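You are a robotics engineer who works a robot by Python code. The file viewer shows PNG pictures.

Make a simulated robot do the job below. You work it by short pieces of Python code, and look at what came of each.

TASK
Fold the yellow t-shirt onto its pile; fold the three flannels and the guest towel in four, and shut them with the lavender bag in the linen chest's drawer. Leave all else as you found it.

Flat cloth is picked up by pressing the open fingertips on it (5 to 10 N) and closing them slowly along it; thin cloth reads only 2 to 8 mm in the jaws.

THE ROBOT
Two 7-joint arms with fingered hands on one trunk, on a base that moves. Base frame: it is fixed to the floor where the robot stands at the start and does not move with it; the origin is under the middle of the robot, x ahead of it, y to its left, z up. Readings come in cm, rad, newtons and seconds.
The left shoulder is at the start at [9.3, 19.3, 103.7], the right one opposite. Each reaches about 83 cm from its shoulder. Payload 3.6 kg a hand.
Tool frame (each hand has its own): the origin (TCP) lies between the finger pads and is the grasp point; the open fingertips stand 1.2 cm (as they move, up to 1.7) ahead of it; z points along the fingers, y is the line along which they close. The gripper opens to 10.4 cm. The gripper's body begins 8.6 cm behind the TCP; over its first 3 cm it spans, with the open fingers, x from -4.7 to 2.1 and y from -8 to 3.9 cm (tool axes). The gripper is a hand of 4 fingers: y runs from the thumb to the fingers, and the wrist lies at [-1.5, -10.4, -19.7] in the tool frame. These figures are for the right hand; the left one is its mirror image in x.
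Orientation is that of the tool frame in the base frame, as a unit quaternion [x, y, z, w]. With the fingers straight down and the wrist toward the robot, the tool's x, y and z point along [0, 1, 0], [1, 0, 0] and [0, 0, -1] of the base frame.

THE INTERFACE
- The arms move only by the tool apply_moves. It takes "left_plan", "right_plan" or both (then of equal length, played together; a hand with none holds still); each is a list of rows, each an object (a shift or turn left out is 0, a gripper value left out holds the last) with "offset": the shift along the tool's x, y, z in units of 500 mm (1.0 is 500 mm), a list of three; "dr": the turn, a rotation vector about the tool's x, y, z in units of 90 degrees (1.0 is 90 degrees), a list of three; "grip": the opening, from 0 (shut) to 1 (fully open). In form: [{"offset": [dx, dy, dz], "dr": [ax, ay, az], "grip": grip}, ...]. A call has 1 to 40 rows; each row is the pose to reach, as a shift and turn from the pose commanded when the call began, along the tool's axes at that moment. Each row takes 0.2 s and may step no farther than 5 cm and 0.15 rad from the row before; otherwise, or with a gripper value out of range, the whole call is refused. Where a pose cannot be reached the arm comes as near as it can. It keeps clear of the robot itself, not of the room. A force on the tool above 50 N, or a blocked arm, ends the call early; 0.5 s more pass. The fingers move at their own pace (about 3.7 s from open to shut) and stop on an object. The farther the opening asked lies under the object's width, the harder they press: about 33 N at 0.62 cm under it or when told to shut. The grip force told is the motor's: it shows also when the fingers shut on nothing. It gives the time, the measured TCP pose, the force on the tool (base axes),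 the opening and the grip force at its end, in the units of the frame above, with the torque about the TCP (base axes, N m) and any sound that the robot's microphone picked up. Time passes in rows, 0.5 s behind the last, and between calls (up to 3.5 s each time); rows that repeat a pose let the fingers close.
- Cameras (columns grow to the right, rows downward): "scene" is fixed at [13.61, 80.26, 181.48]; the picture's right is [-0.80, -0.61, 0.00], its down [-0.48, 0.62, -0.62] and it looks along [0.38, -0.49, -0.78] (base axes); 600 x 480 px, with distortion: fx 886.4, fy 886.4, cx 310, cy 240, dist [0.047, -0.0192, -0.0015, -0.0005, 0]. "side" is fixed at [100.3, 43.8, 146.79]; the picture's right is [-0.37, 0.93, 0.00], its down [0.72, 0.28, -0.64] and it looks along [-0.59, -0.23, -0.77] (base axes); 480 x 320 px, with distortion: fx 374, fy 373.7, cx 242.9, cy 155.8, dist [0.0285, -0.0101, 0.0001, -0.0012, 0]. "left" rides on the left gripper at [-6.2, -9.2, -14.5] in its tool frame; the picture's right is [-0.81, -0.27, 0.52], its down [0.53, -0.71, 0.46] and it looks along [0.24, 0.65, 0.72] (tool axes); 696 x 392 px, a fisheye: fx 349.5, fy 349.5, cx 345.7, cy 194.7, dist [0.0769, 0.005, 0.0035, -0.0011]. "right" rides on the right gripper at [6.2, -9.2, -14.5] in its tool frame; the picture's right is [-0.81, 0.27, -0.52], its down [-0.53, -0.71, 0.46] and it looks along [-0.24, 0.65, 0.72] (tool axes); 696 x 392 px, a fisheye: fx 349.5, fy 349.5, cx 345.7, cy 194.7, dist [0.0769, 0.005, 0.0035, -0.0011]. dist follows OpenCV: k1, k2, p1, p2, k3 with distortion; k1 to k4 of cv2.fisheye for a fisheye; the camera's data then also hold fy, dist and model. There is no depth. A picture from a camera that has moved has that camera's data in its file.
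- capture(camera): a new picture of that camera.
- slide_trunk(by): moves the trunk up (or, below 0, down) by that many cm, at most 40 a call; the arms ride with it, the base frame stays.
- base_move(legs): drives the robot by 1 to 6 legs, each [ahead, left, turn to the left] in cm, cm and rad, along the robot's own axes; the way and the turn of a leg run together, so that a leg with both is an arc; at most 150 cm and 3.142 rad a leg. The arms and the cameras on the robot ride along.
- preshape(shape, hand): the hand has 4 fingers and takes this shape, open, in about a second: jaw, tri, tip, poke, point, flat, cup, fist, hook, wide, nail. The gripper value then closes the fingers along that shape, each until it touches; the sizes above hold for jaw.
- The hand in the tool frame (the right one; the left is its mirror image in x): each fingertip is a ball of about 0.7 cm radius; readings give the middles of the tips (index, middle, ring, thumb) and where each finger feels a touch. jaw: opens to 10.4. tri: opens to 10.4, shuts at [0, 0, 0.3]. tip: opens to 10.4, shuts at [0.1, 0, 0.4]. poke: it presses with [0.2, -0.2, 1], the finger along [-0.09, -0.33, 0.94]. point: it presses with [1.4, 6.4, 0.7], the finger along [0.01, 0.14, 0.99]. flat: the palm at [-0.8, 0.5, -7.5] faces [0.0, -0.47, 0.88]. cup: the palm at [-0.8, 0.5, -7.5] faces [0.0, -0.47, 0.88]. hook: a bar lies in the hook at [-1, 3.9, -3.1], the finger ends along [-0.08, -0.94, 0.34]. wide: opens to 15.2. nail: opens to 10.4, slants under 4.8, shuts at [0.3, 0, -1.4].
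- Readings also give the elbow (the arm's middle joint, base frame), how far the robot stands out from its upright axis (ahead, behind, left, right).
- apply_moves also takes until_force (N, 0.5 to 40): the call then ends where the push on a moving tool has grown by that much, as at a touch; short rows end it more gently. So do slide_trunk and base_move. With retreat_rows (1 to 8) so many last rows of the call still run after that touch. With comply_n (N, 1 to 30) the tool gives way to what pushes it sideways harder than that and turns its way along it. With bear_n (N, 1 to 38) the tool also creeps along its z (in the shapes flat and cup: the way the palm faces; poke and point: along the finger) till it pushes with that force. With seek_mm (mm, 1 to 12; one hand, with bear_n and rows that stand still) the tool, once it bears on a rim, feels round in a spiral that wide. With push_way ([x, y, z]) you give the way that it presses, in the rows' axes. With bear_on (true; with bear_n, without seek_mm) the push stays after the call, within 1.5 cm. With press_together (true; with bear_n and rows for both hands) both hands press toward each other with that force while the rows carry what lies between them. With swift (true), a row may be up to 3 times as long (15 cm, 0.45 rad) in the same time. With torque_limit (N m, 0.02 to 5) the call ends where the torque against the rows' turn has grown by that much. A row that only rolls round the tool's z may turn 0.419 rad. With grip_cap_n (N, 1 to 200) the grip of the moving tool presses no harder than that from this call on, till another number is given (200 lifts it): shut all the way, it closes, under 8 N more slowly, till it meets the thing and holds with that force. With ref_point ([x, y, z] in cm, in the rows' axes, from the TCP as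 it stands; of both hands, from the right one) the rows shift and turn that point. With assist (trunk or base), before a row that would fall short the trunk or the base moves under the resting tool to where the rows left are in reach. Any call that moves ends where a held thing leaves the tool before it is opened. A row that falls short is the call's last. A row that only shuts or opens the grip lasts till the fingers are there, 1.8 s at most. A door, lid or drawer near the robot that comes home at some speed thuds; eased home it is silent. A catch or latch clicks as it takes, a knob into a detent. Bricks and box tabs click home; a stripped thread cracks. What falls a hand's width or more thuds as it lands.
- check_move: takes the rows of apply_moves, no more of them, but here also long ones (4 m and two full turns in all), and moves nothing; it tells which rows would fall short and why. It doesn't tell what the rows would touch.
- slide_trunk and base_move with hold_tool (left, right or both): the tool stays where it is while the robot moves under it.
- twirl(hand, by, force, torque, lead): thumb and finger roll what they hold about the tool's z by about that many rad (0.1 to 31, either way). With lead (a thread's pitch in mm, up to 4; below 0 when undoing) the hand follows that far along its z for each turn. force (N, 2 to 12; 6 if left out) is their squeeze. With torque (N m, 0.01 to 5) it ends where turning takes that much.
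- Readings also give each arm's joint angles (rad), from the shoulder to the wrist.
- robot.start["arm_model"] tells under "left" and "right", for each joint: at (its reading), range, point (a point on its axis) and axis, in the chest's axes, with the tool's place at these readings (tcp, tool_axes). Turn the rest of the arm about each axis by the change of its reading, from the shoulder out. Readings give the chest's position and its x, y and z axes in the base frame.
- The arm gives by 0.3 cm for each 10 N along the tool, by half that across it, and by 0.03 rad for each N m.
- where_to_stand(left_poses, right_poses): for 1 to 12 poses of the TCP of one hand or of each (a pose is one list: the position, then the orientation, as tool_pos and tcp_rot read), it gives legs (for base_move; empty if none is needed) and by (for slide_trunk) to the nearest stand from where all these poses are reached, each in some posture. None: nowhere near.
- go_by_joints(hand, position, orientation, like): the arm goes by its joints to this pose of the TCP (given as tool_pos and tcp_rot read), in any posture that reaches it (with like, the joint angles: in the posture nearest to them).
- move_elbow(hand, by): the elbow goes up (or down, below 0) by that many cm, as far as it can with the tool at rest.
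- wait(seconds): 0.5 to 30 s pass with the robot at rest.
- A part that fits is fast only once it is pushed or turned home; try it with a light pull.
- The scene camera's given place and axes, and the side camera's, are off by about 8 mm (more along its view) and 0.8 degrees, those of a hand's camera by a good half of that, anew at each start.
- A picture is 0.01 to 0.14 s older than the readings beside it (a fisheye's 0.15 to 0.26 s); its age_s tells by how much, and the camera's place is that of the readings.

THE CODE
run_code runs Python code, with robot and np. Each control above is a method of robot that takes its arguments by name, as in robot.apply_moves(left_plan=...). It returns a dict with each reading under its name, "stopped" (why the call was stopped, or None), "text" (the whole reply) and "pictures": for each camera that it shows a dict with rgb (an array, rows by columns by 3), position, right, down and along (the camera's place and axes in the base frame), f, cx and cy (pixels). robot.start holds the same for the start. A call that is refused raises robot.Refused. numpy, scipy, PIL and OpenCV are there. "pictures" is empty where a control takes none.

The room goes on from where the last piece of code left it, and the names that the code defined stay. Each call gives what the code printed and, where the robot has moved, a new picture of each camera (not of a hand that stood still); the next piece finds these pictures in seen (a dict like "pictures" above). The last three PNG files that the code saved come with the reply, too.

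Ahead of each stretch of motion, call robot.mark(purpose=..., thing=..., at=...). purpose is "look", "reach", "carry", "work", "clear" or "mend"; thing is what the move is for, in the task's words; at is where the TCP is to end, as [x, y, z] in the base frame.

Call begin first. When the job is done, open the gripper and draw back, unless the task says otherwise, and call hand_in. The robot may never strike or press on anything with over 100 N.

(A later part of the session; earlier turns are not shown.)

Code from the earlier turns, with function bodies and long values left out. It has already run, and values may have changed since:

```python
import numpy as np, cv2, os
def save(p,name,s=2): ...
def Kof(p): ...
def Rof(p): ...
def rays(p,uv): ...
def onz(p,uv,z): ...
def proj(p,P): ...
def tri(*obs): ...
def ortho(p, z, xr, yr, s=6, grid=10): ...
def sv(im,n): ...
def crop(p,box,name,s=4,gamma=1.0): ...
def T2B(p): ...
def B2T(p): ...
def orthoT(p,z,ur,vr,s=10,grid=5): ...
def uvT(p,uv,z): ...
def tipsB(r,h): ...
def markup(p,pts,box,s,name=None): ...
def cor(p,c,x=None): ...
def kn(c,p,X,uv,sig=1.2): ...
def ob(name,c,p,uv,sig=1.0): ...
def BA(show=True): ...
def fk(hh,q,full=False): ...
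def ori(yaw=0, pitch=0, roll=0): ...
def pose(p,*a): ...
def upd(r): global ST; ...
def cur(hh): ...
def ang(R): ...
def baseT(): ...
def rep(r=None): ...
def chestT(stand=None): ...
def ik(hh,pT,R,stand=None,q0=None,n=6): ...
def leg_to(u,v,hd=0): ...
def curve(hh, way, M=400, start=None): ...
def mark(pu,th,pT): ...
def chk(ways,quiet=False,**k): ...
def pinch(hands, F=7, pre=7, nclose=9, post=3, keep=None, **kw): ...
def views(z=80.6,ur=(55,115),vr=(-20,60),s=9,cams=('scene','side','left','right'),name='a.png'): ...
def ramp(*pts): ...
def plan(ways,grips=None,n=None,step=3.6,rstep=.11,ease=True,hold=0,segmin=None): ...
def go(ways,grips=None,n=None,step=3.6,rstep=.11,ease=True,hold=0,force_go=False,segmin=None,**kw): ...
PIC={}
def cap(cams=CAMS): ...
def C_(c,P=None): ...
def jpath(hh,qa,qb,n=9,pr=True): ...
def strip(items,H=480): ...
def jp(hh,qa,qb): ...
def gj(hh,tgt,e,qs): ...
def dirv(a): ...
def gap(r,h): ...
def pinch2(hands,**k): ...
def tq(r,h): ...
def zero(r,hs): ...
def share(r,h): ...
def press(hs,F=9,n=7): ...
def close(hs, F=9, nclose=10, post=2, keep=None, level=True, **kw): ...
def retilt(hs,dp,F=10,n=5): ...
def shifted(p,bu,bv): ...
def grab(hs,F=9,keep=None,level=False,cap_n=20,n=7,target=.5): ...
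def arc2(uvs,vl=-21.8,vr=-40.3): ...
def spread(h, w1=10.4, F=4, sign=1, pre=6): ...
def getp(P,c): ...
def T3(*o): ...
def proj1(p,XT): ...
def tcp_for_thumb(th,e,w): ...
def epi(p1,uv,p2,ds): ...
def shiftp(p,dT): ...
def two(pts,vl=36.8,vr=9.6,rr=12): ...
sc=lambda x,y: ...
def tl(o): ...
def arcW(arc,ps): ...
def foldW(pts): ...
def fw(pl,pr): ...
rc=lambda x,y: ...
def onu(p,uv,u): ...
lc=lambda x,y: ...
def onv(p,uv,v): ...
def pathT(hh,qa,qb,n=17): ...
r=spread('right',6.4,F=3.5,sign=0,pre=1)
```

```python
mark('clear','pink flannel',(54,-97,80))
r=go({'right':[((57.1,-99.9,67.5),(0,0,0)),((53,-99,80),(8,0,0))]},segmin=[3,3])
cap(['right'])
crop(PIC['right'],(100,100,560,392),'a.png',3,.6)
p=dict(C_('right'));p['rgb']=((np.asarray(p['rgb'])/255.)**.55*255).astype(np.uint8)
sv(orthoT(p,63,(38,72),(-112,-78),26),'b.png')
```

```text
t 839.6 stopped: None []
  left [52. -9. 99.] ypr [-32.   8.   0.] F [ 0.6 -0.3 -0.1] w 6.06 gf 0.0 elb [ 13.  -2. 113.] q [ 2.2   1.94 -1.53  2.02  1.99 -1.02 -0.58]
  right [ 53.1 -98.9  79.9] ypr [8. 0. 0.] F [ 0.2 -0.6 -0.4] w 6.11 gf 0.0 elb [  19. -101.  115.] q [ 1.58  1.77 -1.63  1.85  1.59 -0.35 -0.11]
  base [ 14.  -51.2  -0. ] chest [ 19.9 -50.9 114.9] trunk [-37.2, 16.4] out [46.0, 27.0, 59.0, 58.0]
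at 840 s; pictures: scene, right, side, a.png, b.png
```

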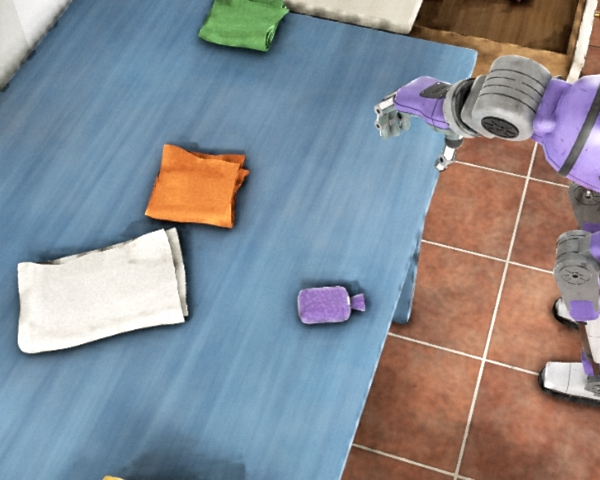

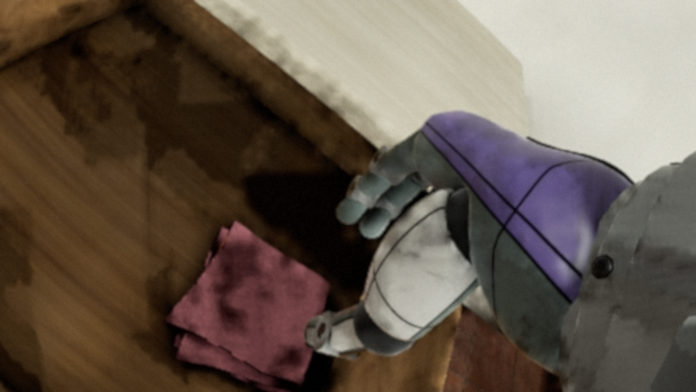

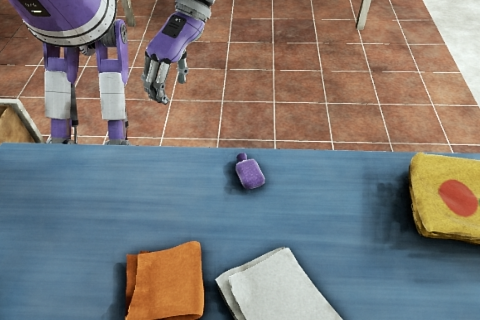

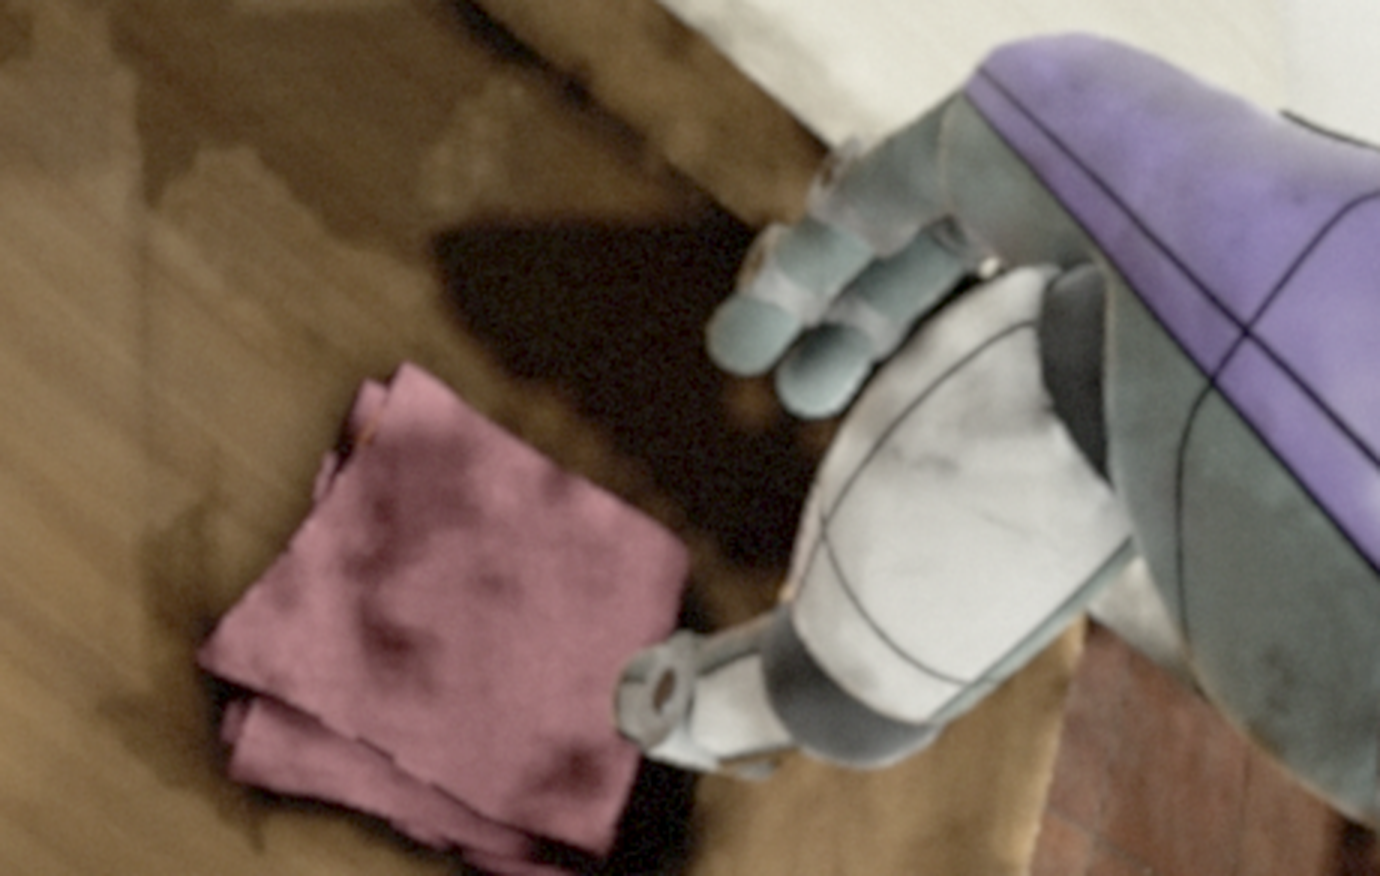

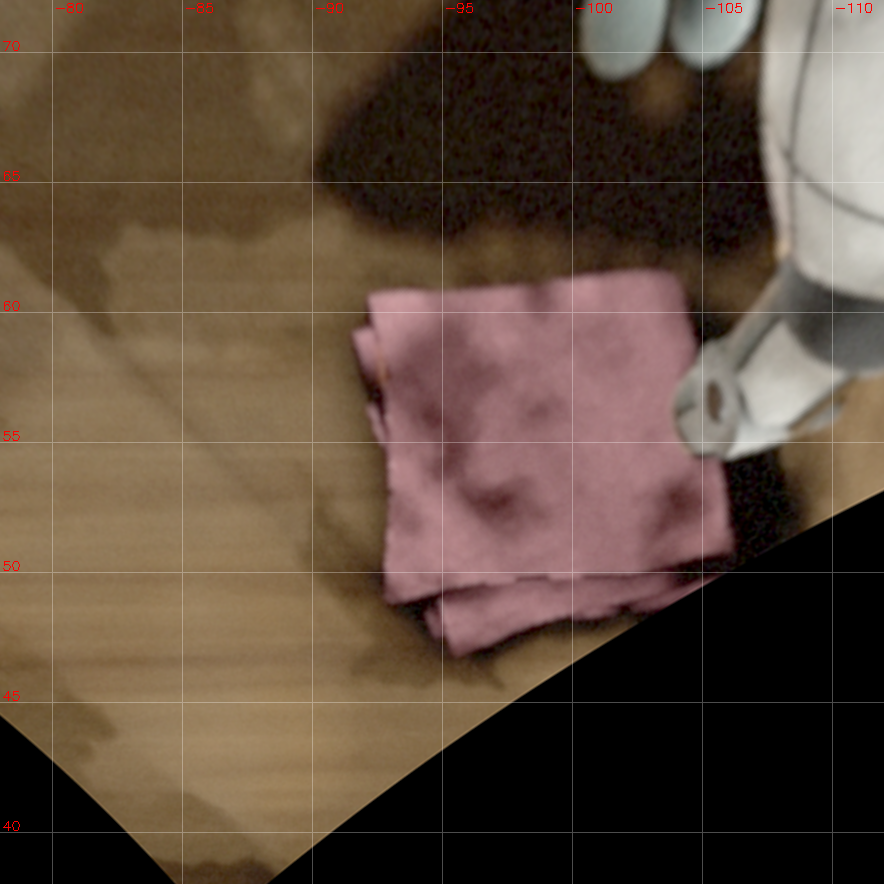

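```python
mark('reach','green and orange flannels',(92,-45.5,82))
r=go({'right':[((56,-90,91),(30,0,0)),((71,-68,95),(82,0,0))],'left':[((57,-16,98),(-50,4,0)),((65,-25,95),(-82,0,0))]},grips={'right':6.0,'left':7.2})
b=baseT()
l1=leg_to(18,-37,0)
r=robot.base_move(legs=[l1,[14,7,0]]);rep(r)
cap()
views(82,(80,106),(-58,-32),18,('scene','right'),'a.png')
views(82,(71,99),(-21,7),18,name='b.png')
```

```text
t 843.1 stopped: None []
  left [ 65.  -25.1  95. ] ypr [-82.  -0.  -0.] F [ 0.3 -0.  -0.3] w 7.31 gf 0.0 elb [ 38.  -5. 114.] q [ 2.11  1.12 -1.56  1.56  2.13 -1.25 -1.08]
  right [ 71.1 -68.   94.8] ypr [82. -0.  1.] F [ 0.2 -0.6 -0.1] w 6.01 gf 0.0 elb [ 45. -90. 110.] q [ 1.9   0.79 -1.23  1.36  1.9  -1.34 -0.92]
  base [ 14.  -51.1  -0. ] chest [ 19.9 -50.9 115. ] trunk [-37.2, 16.4] out [63.0, 27.0, 52.0, 47.0]
t 846.4 stopped: None []
  left [83.1 -3.6 95. ] ypr [-82.  -0.  -0.] F [0.3 0.1 0.1] w 7.31 gf 0.0 elb [ 56.  17. 114.] q [ 2.11  1.12 -1.56  1.57  2.13 -1.25 -1.08]
  right [ 89.2 -46.5  94.8] ypr [82. -0.  0.] F [ 0.2 -0.4  0. ] w 6.01 gf 0.1 elb [ 63. -69. 110.] q [ 1.9   0.79 -1.23  1.37  1.89 -1.33 -0.91]
  base [ 32.3 -29.8   0. ] chest [ 38.  -29.6 115. ] trunk [-37.4, 16.3] out [63.0, 27.0, 52.0, 47.0]
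at 846 s; pictures: scene, right, left, side, a.png, b.png
```

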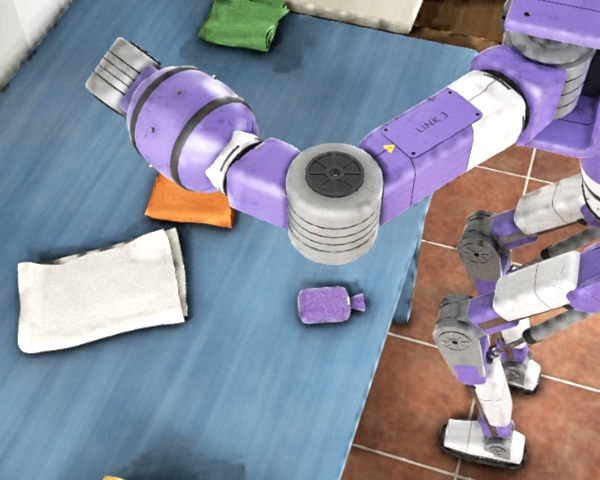

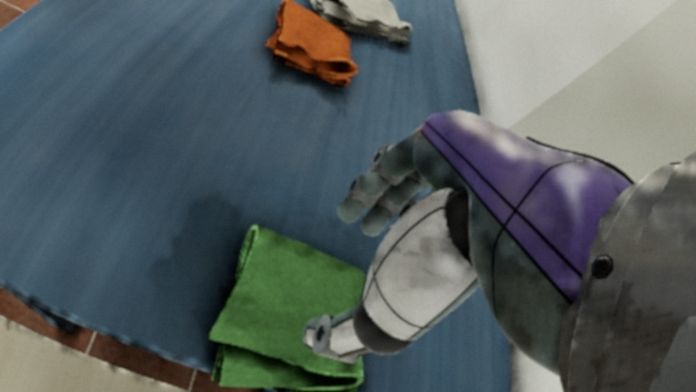

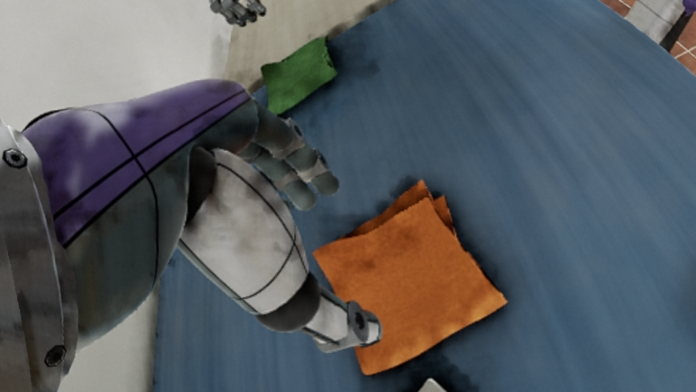

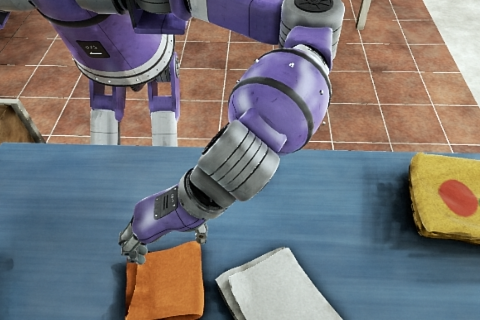

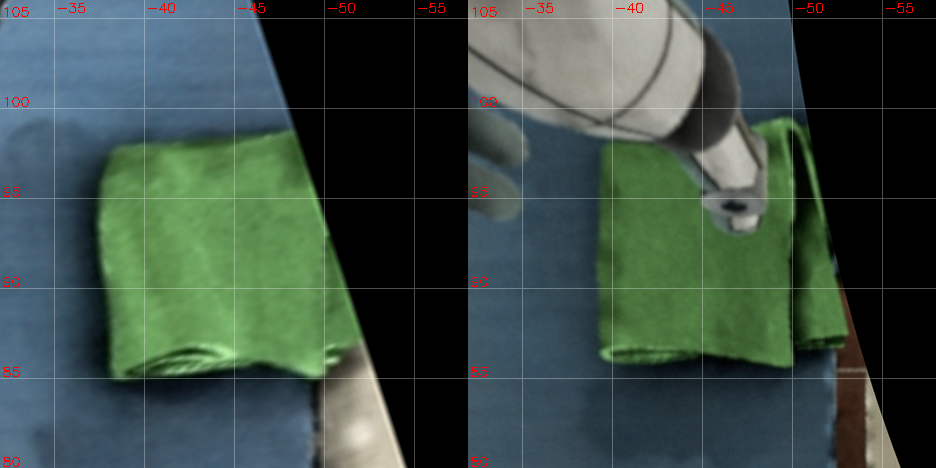

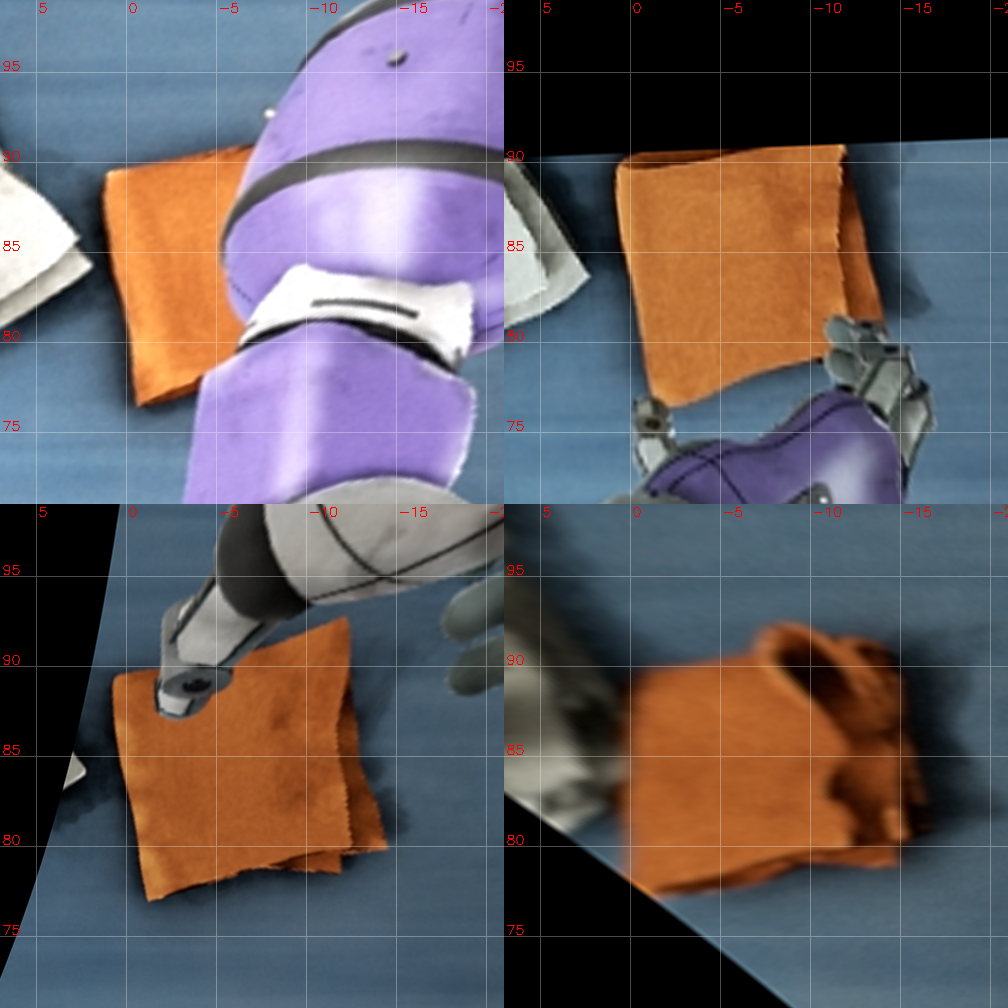

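```python
r=go({'right':[((91.3,-44.9,88),(89,0,0)),((91.8,-44.6,84.0),(90,0,0))],'left':[((84,-5.7,88),(-82,0,0)),((84.1,-6.0,84.6),(-82,0,0))]},grips={'right':5.7,'left':6.7})
zero(r,['left','right'])
r,s=press(['left','right'],10,10)
cap()
sv(strip([(PIC['left'],(200,120,560,392)),(PIC['right'],(140,120,500,392))],520),'b.png')
sv(np.hstack([orthoT(C_('right'),81.7,(80,106),(-58,-32),20),orthoT(C_('left'),81.9,(72,98),(-20,6),20)]),'a.png')
```

```text
t 848.0 stopped: None []
  left [84.1 -6.  84.7] ypr [-82.  -0.   0.] F [ 0.4 -0.  -0.1] w 6.89 gf 0.1 elb [ 58.  15. 111.] q [ 1.93  1.03 -1.63  1.51  2.1  -1.04 -1.18]
  right [ 91.8 -44.6  84. ] ypr [90.  0.  0.] F [ 0.1 -0.4 -0.2] w 5.62 gf 0.0 elb [ 66. -64. 105.] q [ 1.75  0.59 -1.23  1.04  1.86 -1.31 -1.25]
  base [ 32.3 -29.7   0. ] chest [ 38.  -29.6 114.9] trunk [-37.4, 16.3] out [66.0, 27.0, 51.0, 42.0]
t 850.5 stopped: None []
  left [84.1 -6.2 82.3] ypr [-82.   0.   0.] F [ 0.7 -1.9  8.1] w 4.86 gf 0.7 elb [ 58.  15. 109.] q [ 1.87  1.02 -1.62  1.48  2.1  -1.   -1.22]
  right [ 91.8 -44.5  82.4] ypr [90.  0. -0.] F [-0.2 -1.1  9.8] w 5.88 gf 0.1 elb [ 66. -64. 105.] q [ 1.72  0.58 -1.23  1.02  1.86 -1.29 -1.28]
  base [ 32.3 -29.7  -0.1] chest [ 37.9 -29.6 114.9] trunk [-37.4, 16.3] out [66.0, 27.0, 50.0, 41.0]
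left Fz 8.2 load at y 1.45 thumb share 0.27 tips z [81.94 81.91 82.31 82.07]
right Fz 10.0 load at y -0.1 thumb share 0.5 tips z [81.99 81.99 82.47 81.9 ]
at 850 s; pictures: scene, right, left, side, b.png, a.png
```

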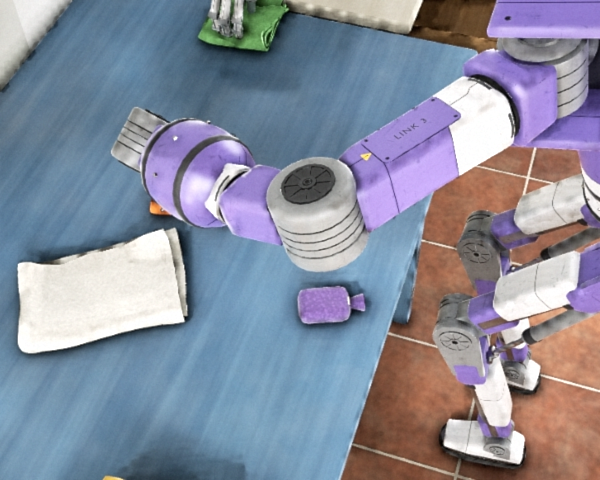

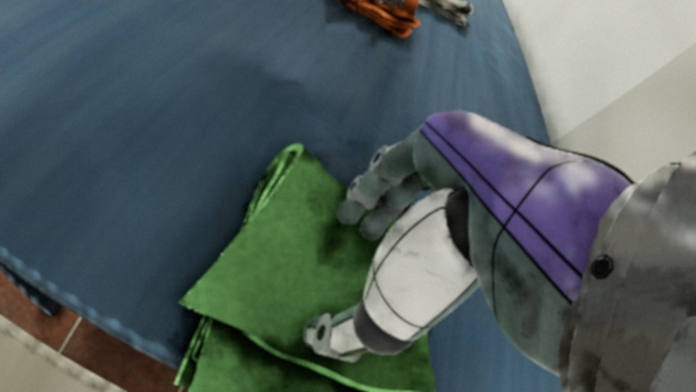

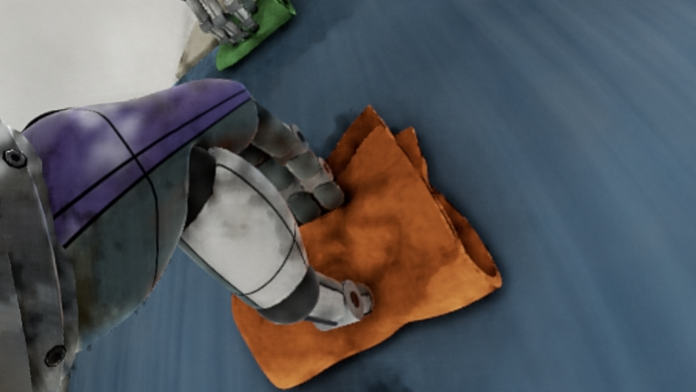

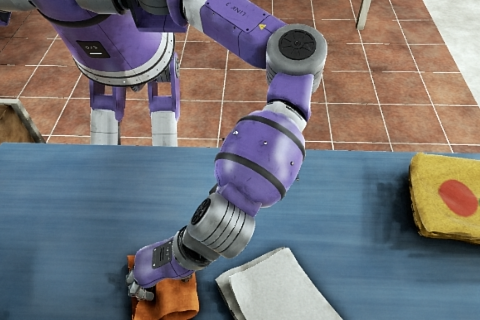

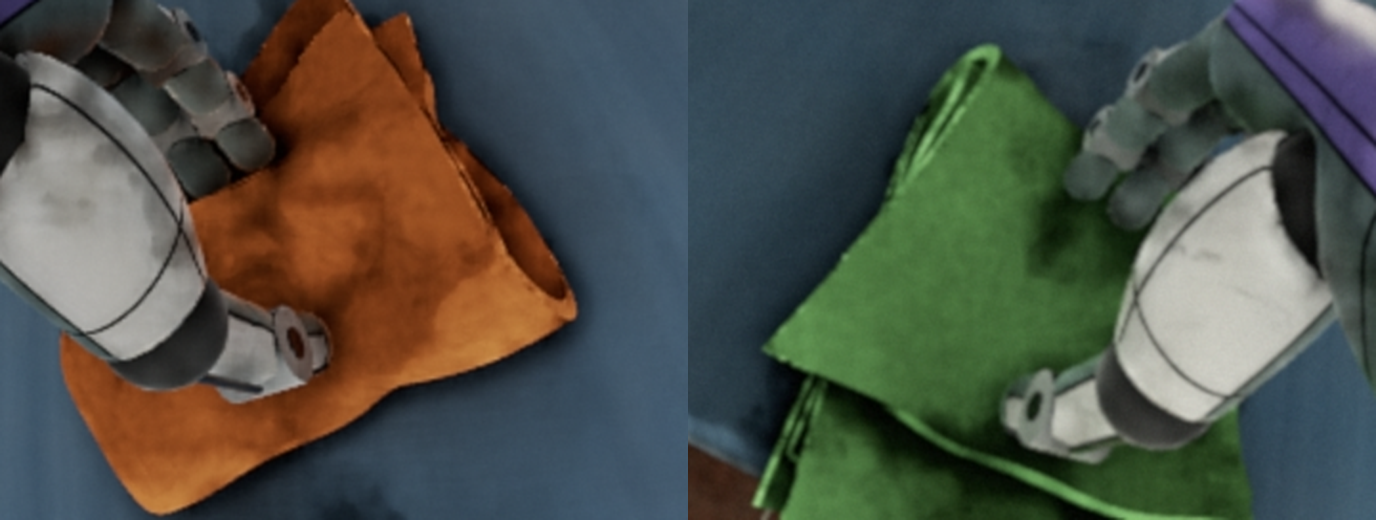

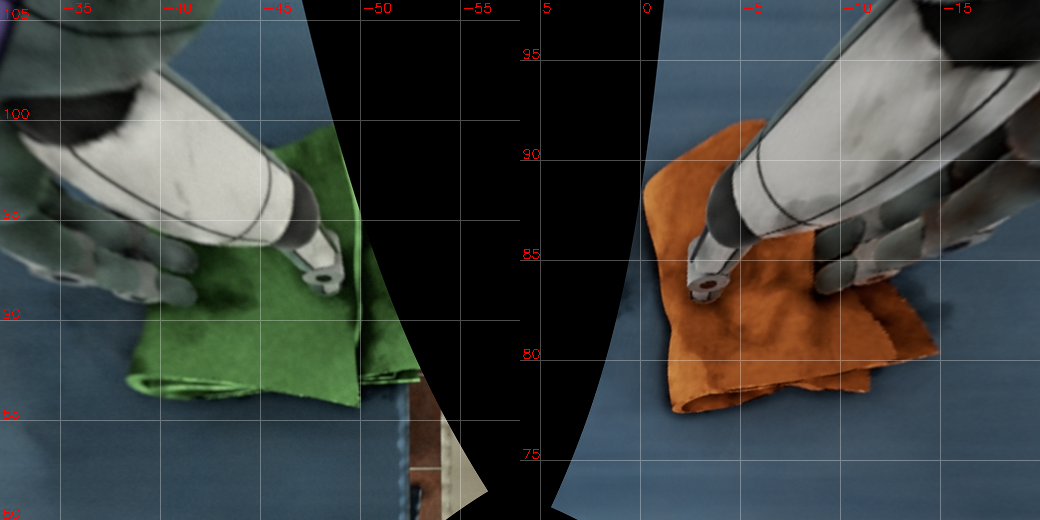

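```python
mark('work','green and orange flannels',(91.8,-44.5,82.3))
ok=close(['left','right'],F=10,nclose=11,level=False,grip_cap_n=22)
cap()
sv(strip([(PIC['left'],(200,80,560,392)),(PIC['right'],(140,80,500,392))],600),'b.png')
sv(strip([(PIC['scene'],(180,0,310,80)),(PIC['side'],(100,220,230,320)),(PIC['right'],(320,0,470,70))],300),'a.png')
```

```text
t 854.6 stopped: None []
  left [84.2 -6.2 82.4] ypr [-82.   0.   0.] F [ 1.  -1.8 10.5] w 1.74 gf 22.5 elb [ 58.  15. 109.] q [ 1.87  1.02 -1.61  1.48  2.1  -1.   -1.22]
  right [ 91.8 -44.4  82.3] ypr [90.  1. -0.] F [ 1.6  0.9 10. ] w 1.87 gf 22.5 elb [ 66. -64. 104.] q [ 1.72  0.58 -1.22  1.02  1.86 -1.28 -1.29]
  base [ 32.3 -29.7   0. ] chest [ 37.9 -29.6 114.9] trunk [-37.4, 16.3] out [66.0, 27.0, 50.0, 41.0]
left gap,thumb z (2.91, 0.21) [[83.7, -7.9, 82.0], [85.4, -7.7, 82.0], [87.2, -7.2, 82.3], [83.8, -4.9, 82.2]]
right gap,thumb z (2.8, 0.08) [[91.3, -42.7, 81.9], [92.9, -42.7, 82.0], [94.6, -43.0, 82.2], [91.6, -45.5, 82.2]]
HOLD OK
at 855 s; pictures: scene, right, left, side, b.png, a.png
```

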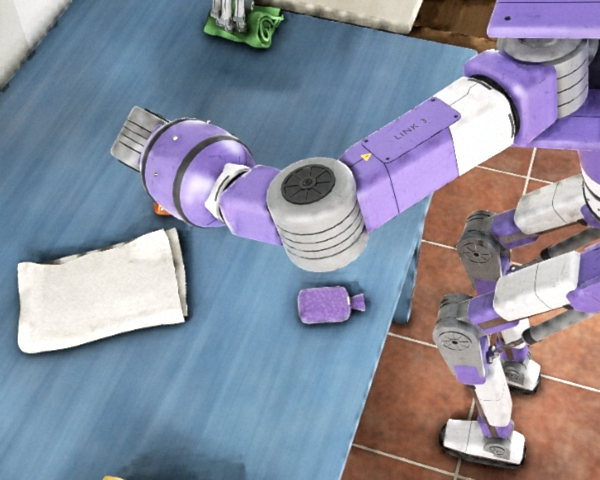

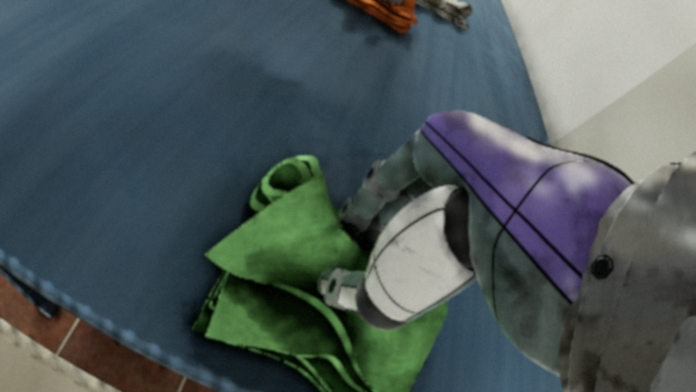

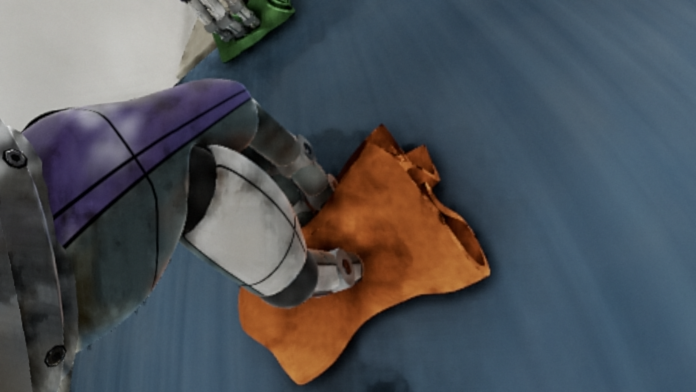

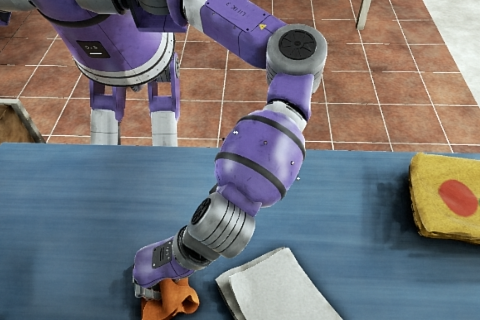

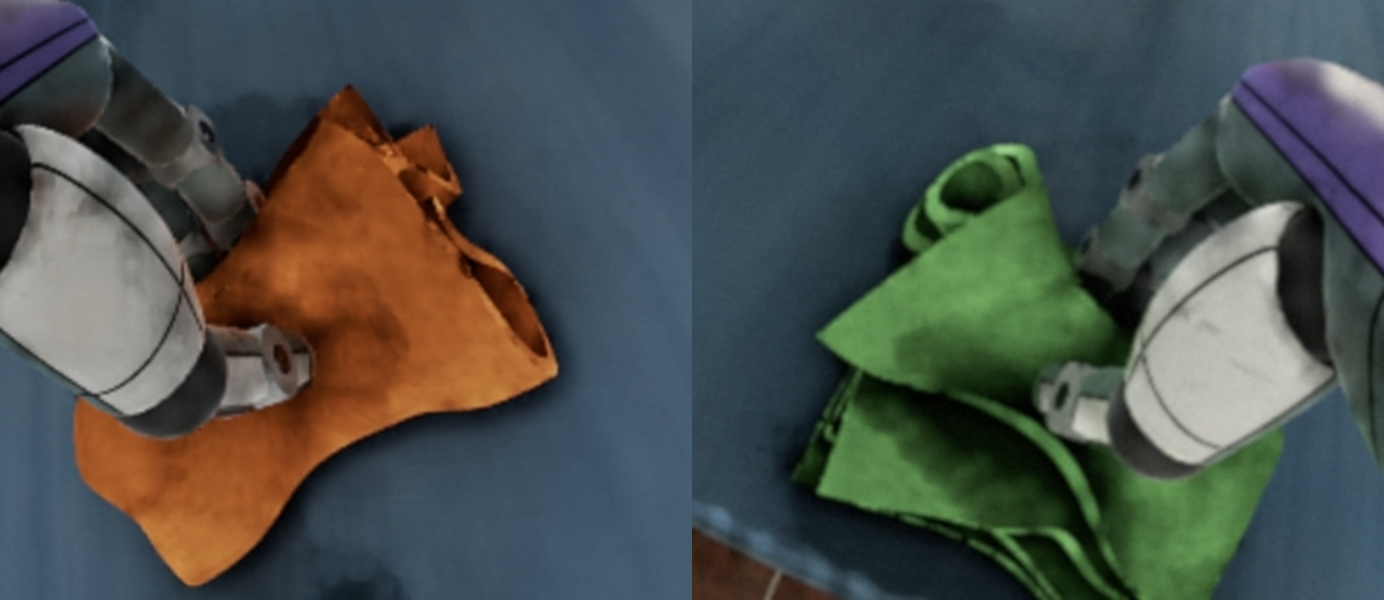

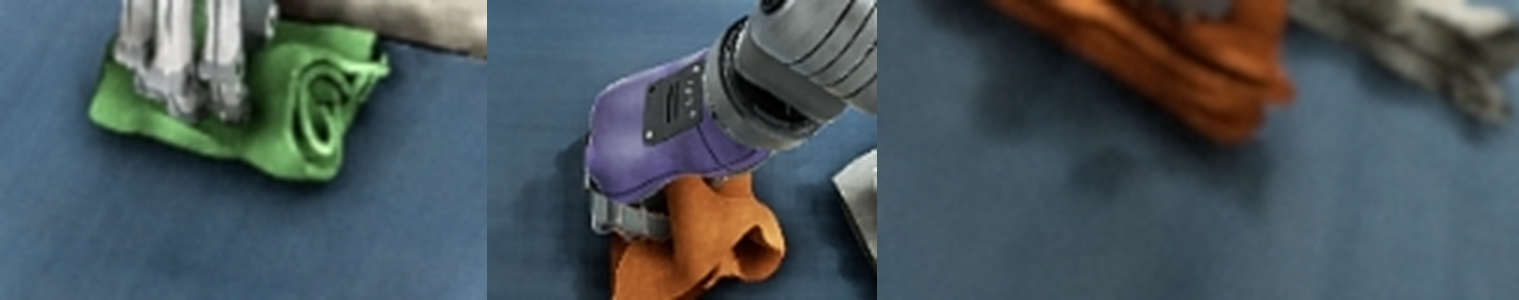

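```python
mark('carry','green and orange flannels',(88,-45,90))
r=go({'right':[((91.7,-44.5,85),(90,0,0)),((89.5,-45,89),(90,0,0))],'left':[((84.1,-6.3,85),(-82,0,0)),((82.5,-7.5,89),(-82,0,0))]},segmin=[3,2])
print(gap(r,'left'),gap(r,'right'))
cap()
sv(strip([(PIC['left'],(200,80,560,392)),(PIC['right'],(140,80,500,392))],600),'b.png')
sv(strip([(PIC['scene'],(180,0,310,80)),(PIC['side'],(90,210,230,320)),(PIC['left'],(190,0,330,90))],330),'a.png')
```

```text
t 856.5 stopped: None []
  left [82.5 -7.4 88.9] ypr [-82.  -0.  -0.] F [ 0.4 -0.  -0.7] w 1.38 gf 22.4 elb [ 57.  16. 112.] q [ 1.99  1.08 -1.6   1.64  2.06 -1.07 -1.04]
  right [ 89.5 -45.2  88.8] ypr [90. -1.  0.] F [ 0.2 -0.8 -0.7] w 1.33 gf 22.0 elb [ 64. -67. 107.] q [ 1.78  0.7  -1.19  1.25  1.85 -1.36 -1.11]
  base [ 32.3 -29.7   0. ] chest [ 38.  -29.6 115.1] trunk [-37.4, 16.3] out [64.0, 27.0, 52.0, 44.0]
(2.8, 0.21) (2.63, 0.16)
at 857 s; pictures: scene, right, left, side, b.png, a.png
```

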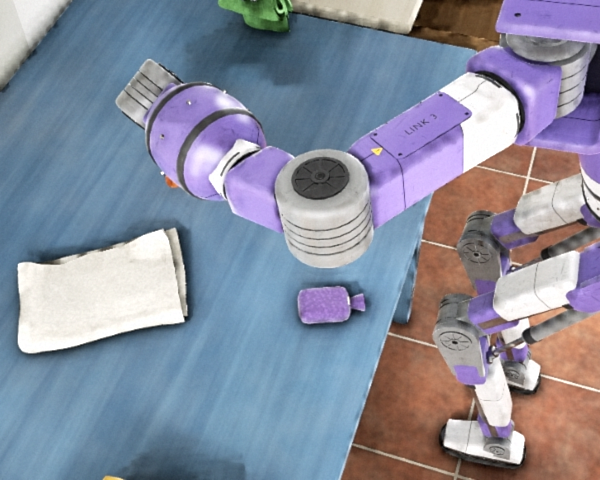

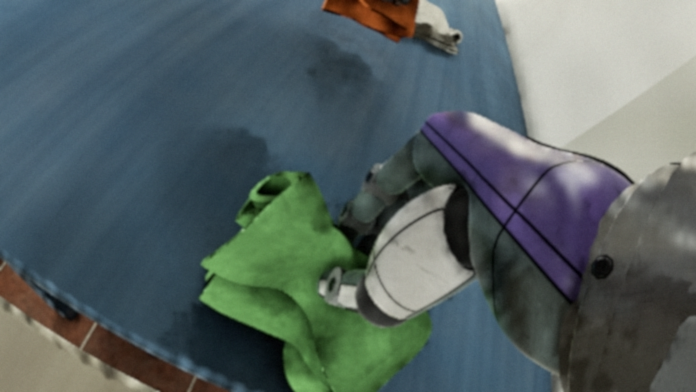

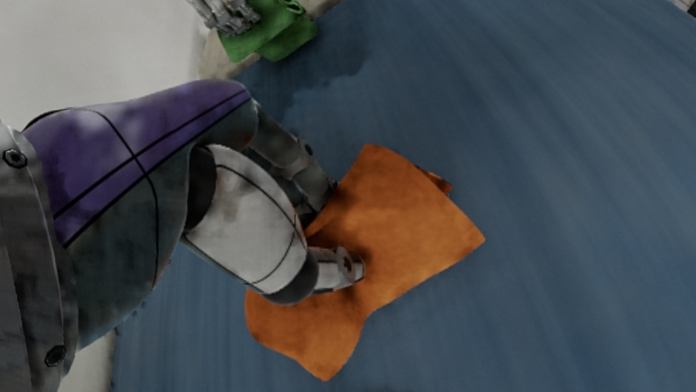

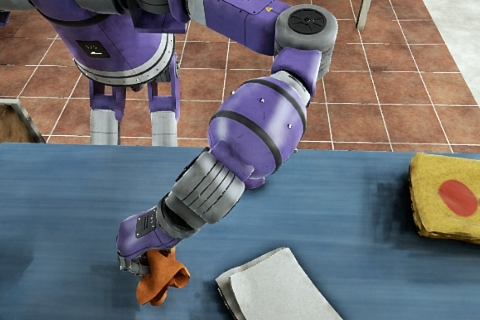

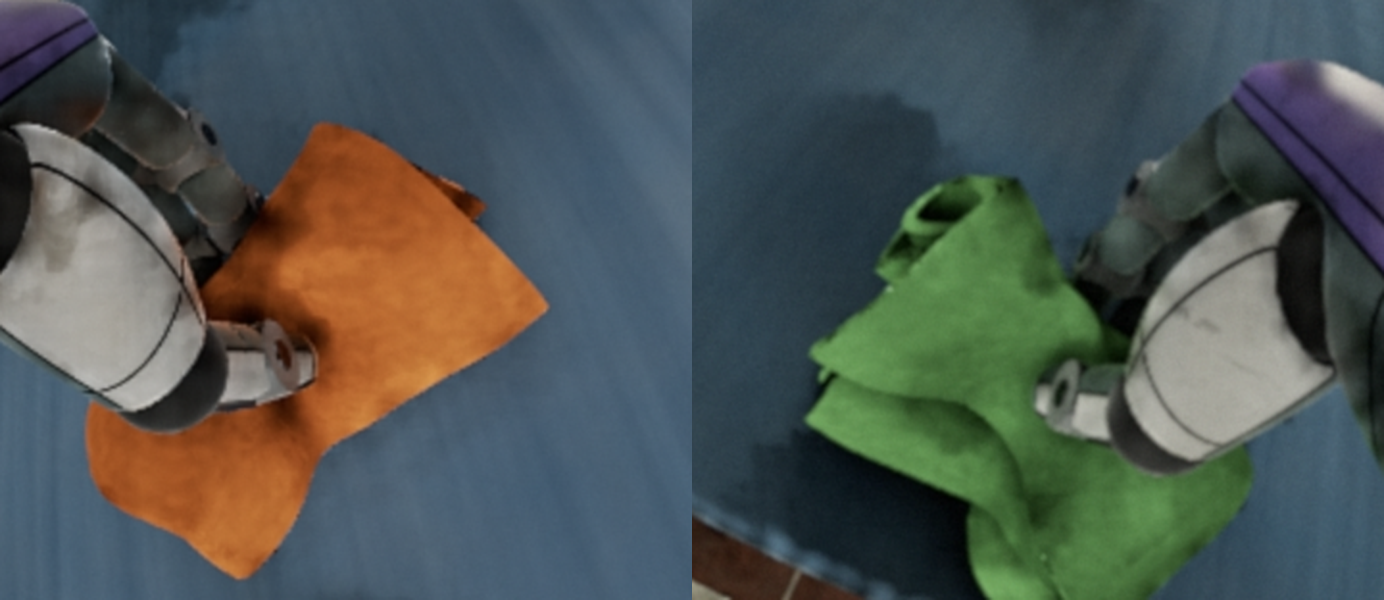

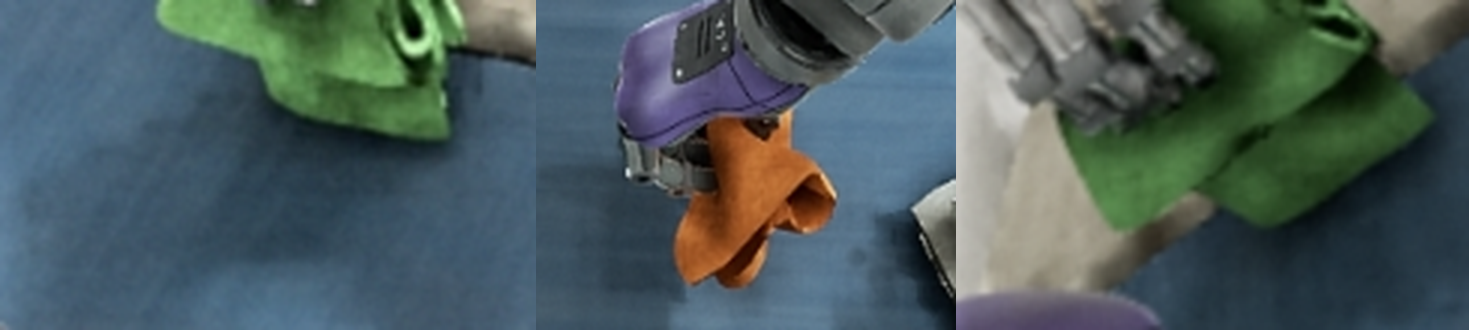

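```python
crop(PIC['scene'],(205,0,305,50),'a.png',12,.8)
crop(PIC['left'],(205,0,330,80),'b.png',10,.6)
for a,b in [((289,31),(318,32)),((253,27),(274,62)),((220,3),(234,62))]:
    print(a,b,T3(('scene',a),('left',b)))
print(B2T(tipsB(r,'right')).round(1))
crop(PIC['right'],(290,0,480,70),'c.png',7,.6)
```

```text
Traceback (most recent call last):
  File "code288", line 4, in <module>
    print(a,b,T3(('scene',a),('left',b)))
              ~~^^^^^^^^^^^^^^^^^^^^^^^^
  File "code184", line 3, in T3
    X,e=tri(*o);return B2T(X).round(1),e
        ~~~^^^^
  File "code2", line 43, in tri
    r=rays(p,uv)[0];o=np.array(p['position'],float);M=np.eye(3)-np.outer(r,r);A+=M;b+=M@o;L.append((M,o))
      ~~~~^^^^^^
  File "code2", line 7, in rays
    if p['model']=='fisheye':
       ~^^^^^^^^^
TypeError: string indices must be integers, not 'str'
at 857 s; pictures: a.png, b.png
```

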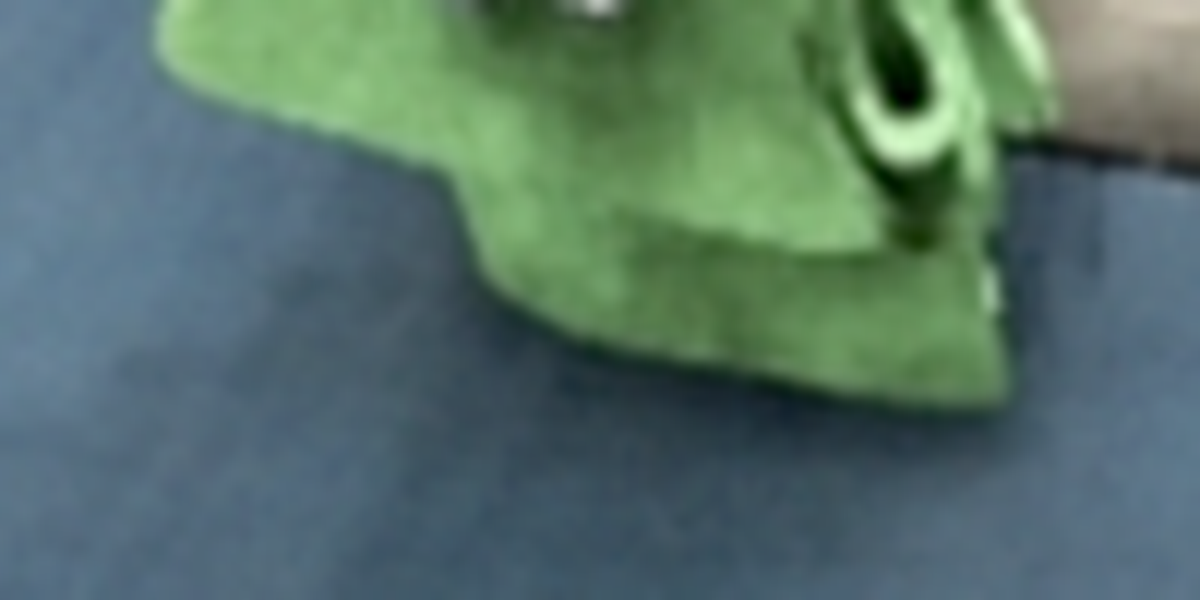

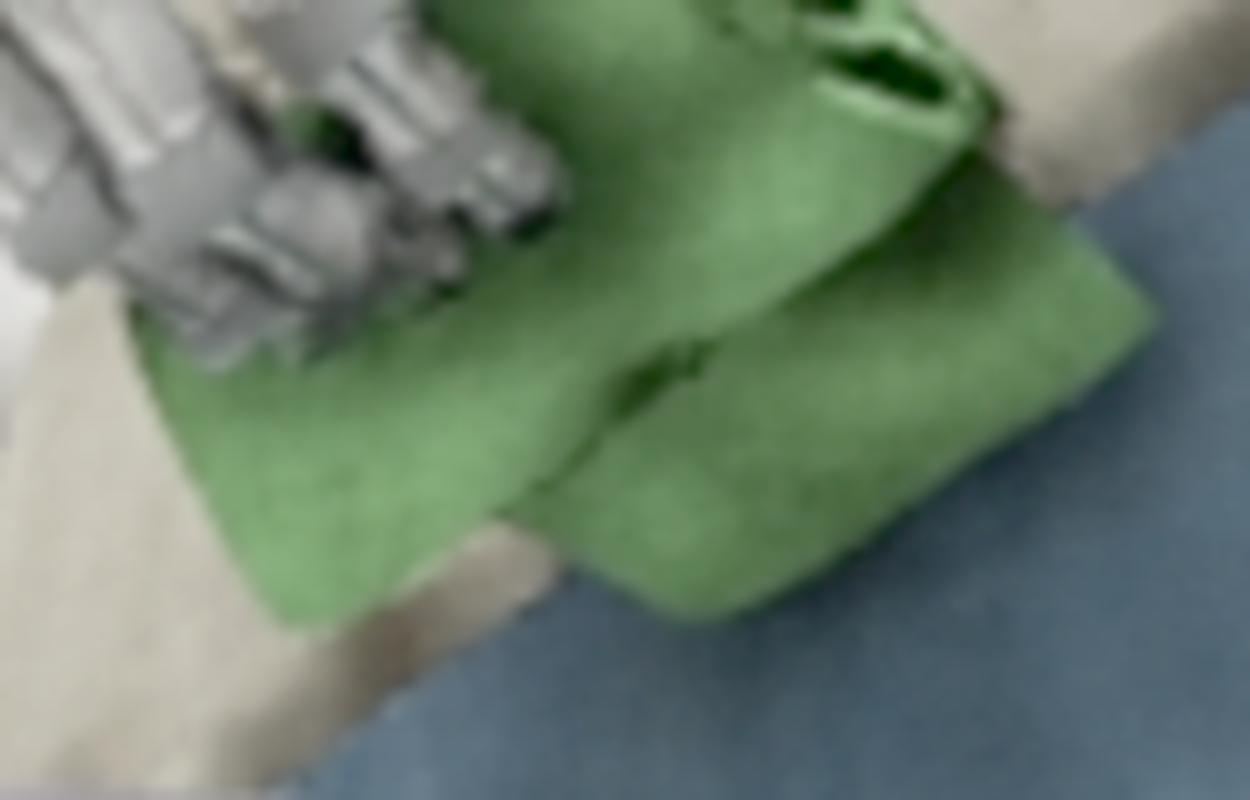

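```python
for a,b in [((289,33.5),(321,31.5)),((248,26),(275,62)),((218,4),(235,62))]:
    print(a,b,T3((C_('scene'),a),(C_('left'),b)))
print(B2T(tipsB(r,'right')).round(1))
crop(PIC['right'],(290,0,480,70),'c.png',7,.6)
crop(PIC['right'],(170,140,470,392),'a.png',4,.6)
```

```text
(289, 33.5) (321, 31.5) (array([ 83.7, -45.8,  80.3]), [0.05, 0.05])
(248, 26) (275, 62) (array([ 91.3, -44.8,  80.8]), [0.31, 0.31])
(218, 4) (235, 62) (array([ 95.9, -44.1,  84.9]), [0.13, 0.13])
[[ 89.  -43.6  88.4]
 [ 90.5 -43.6  88.4]
 [ 92.3 -44.   88.8]
 [ 89.3 -46.3  88.7]]
at 857 s; pictures: c.png, a.png
```

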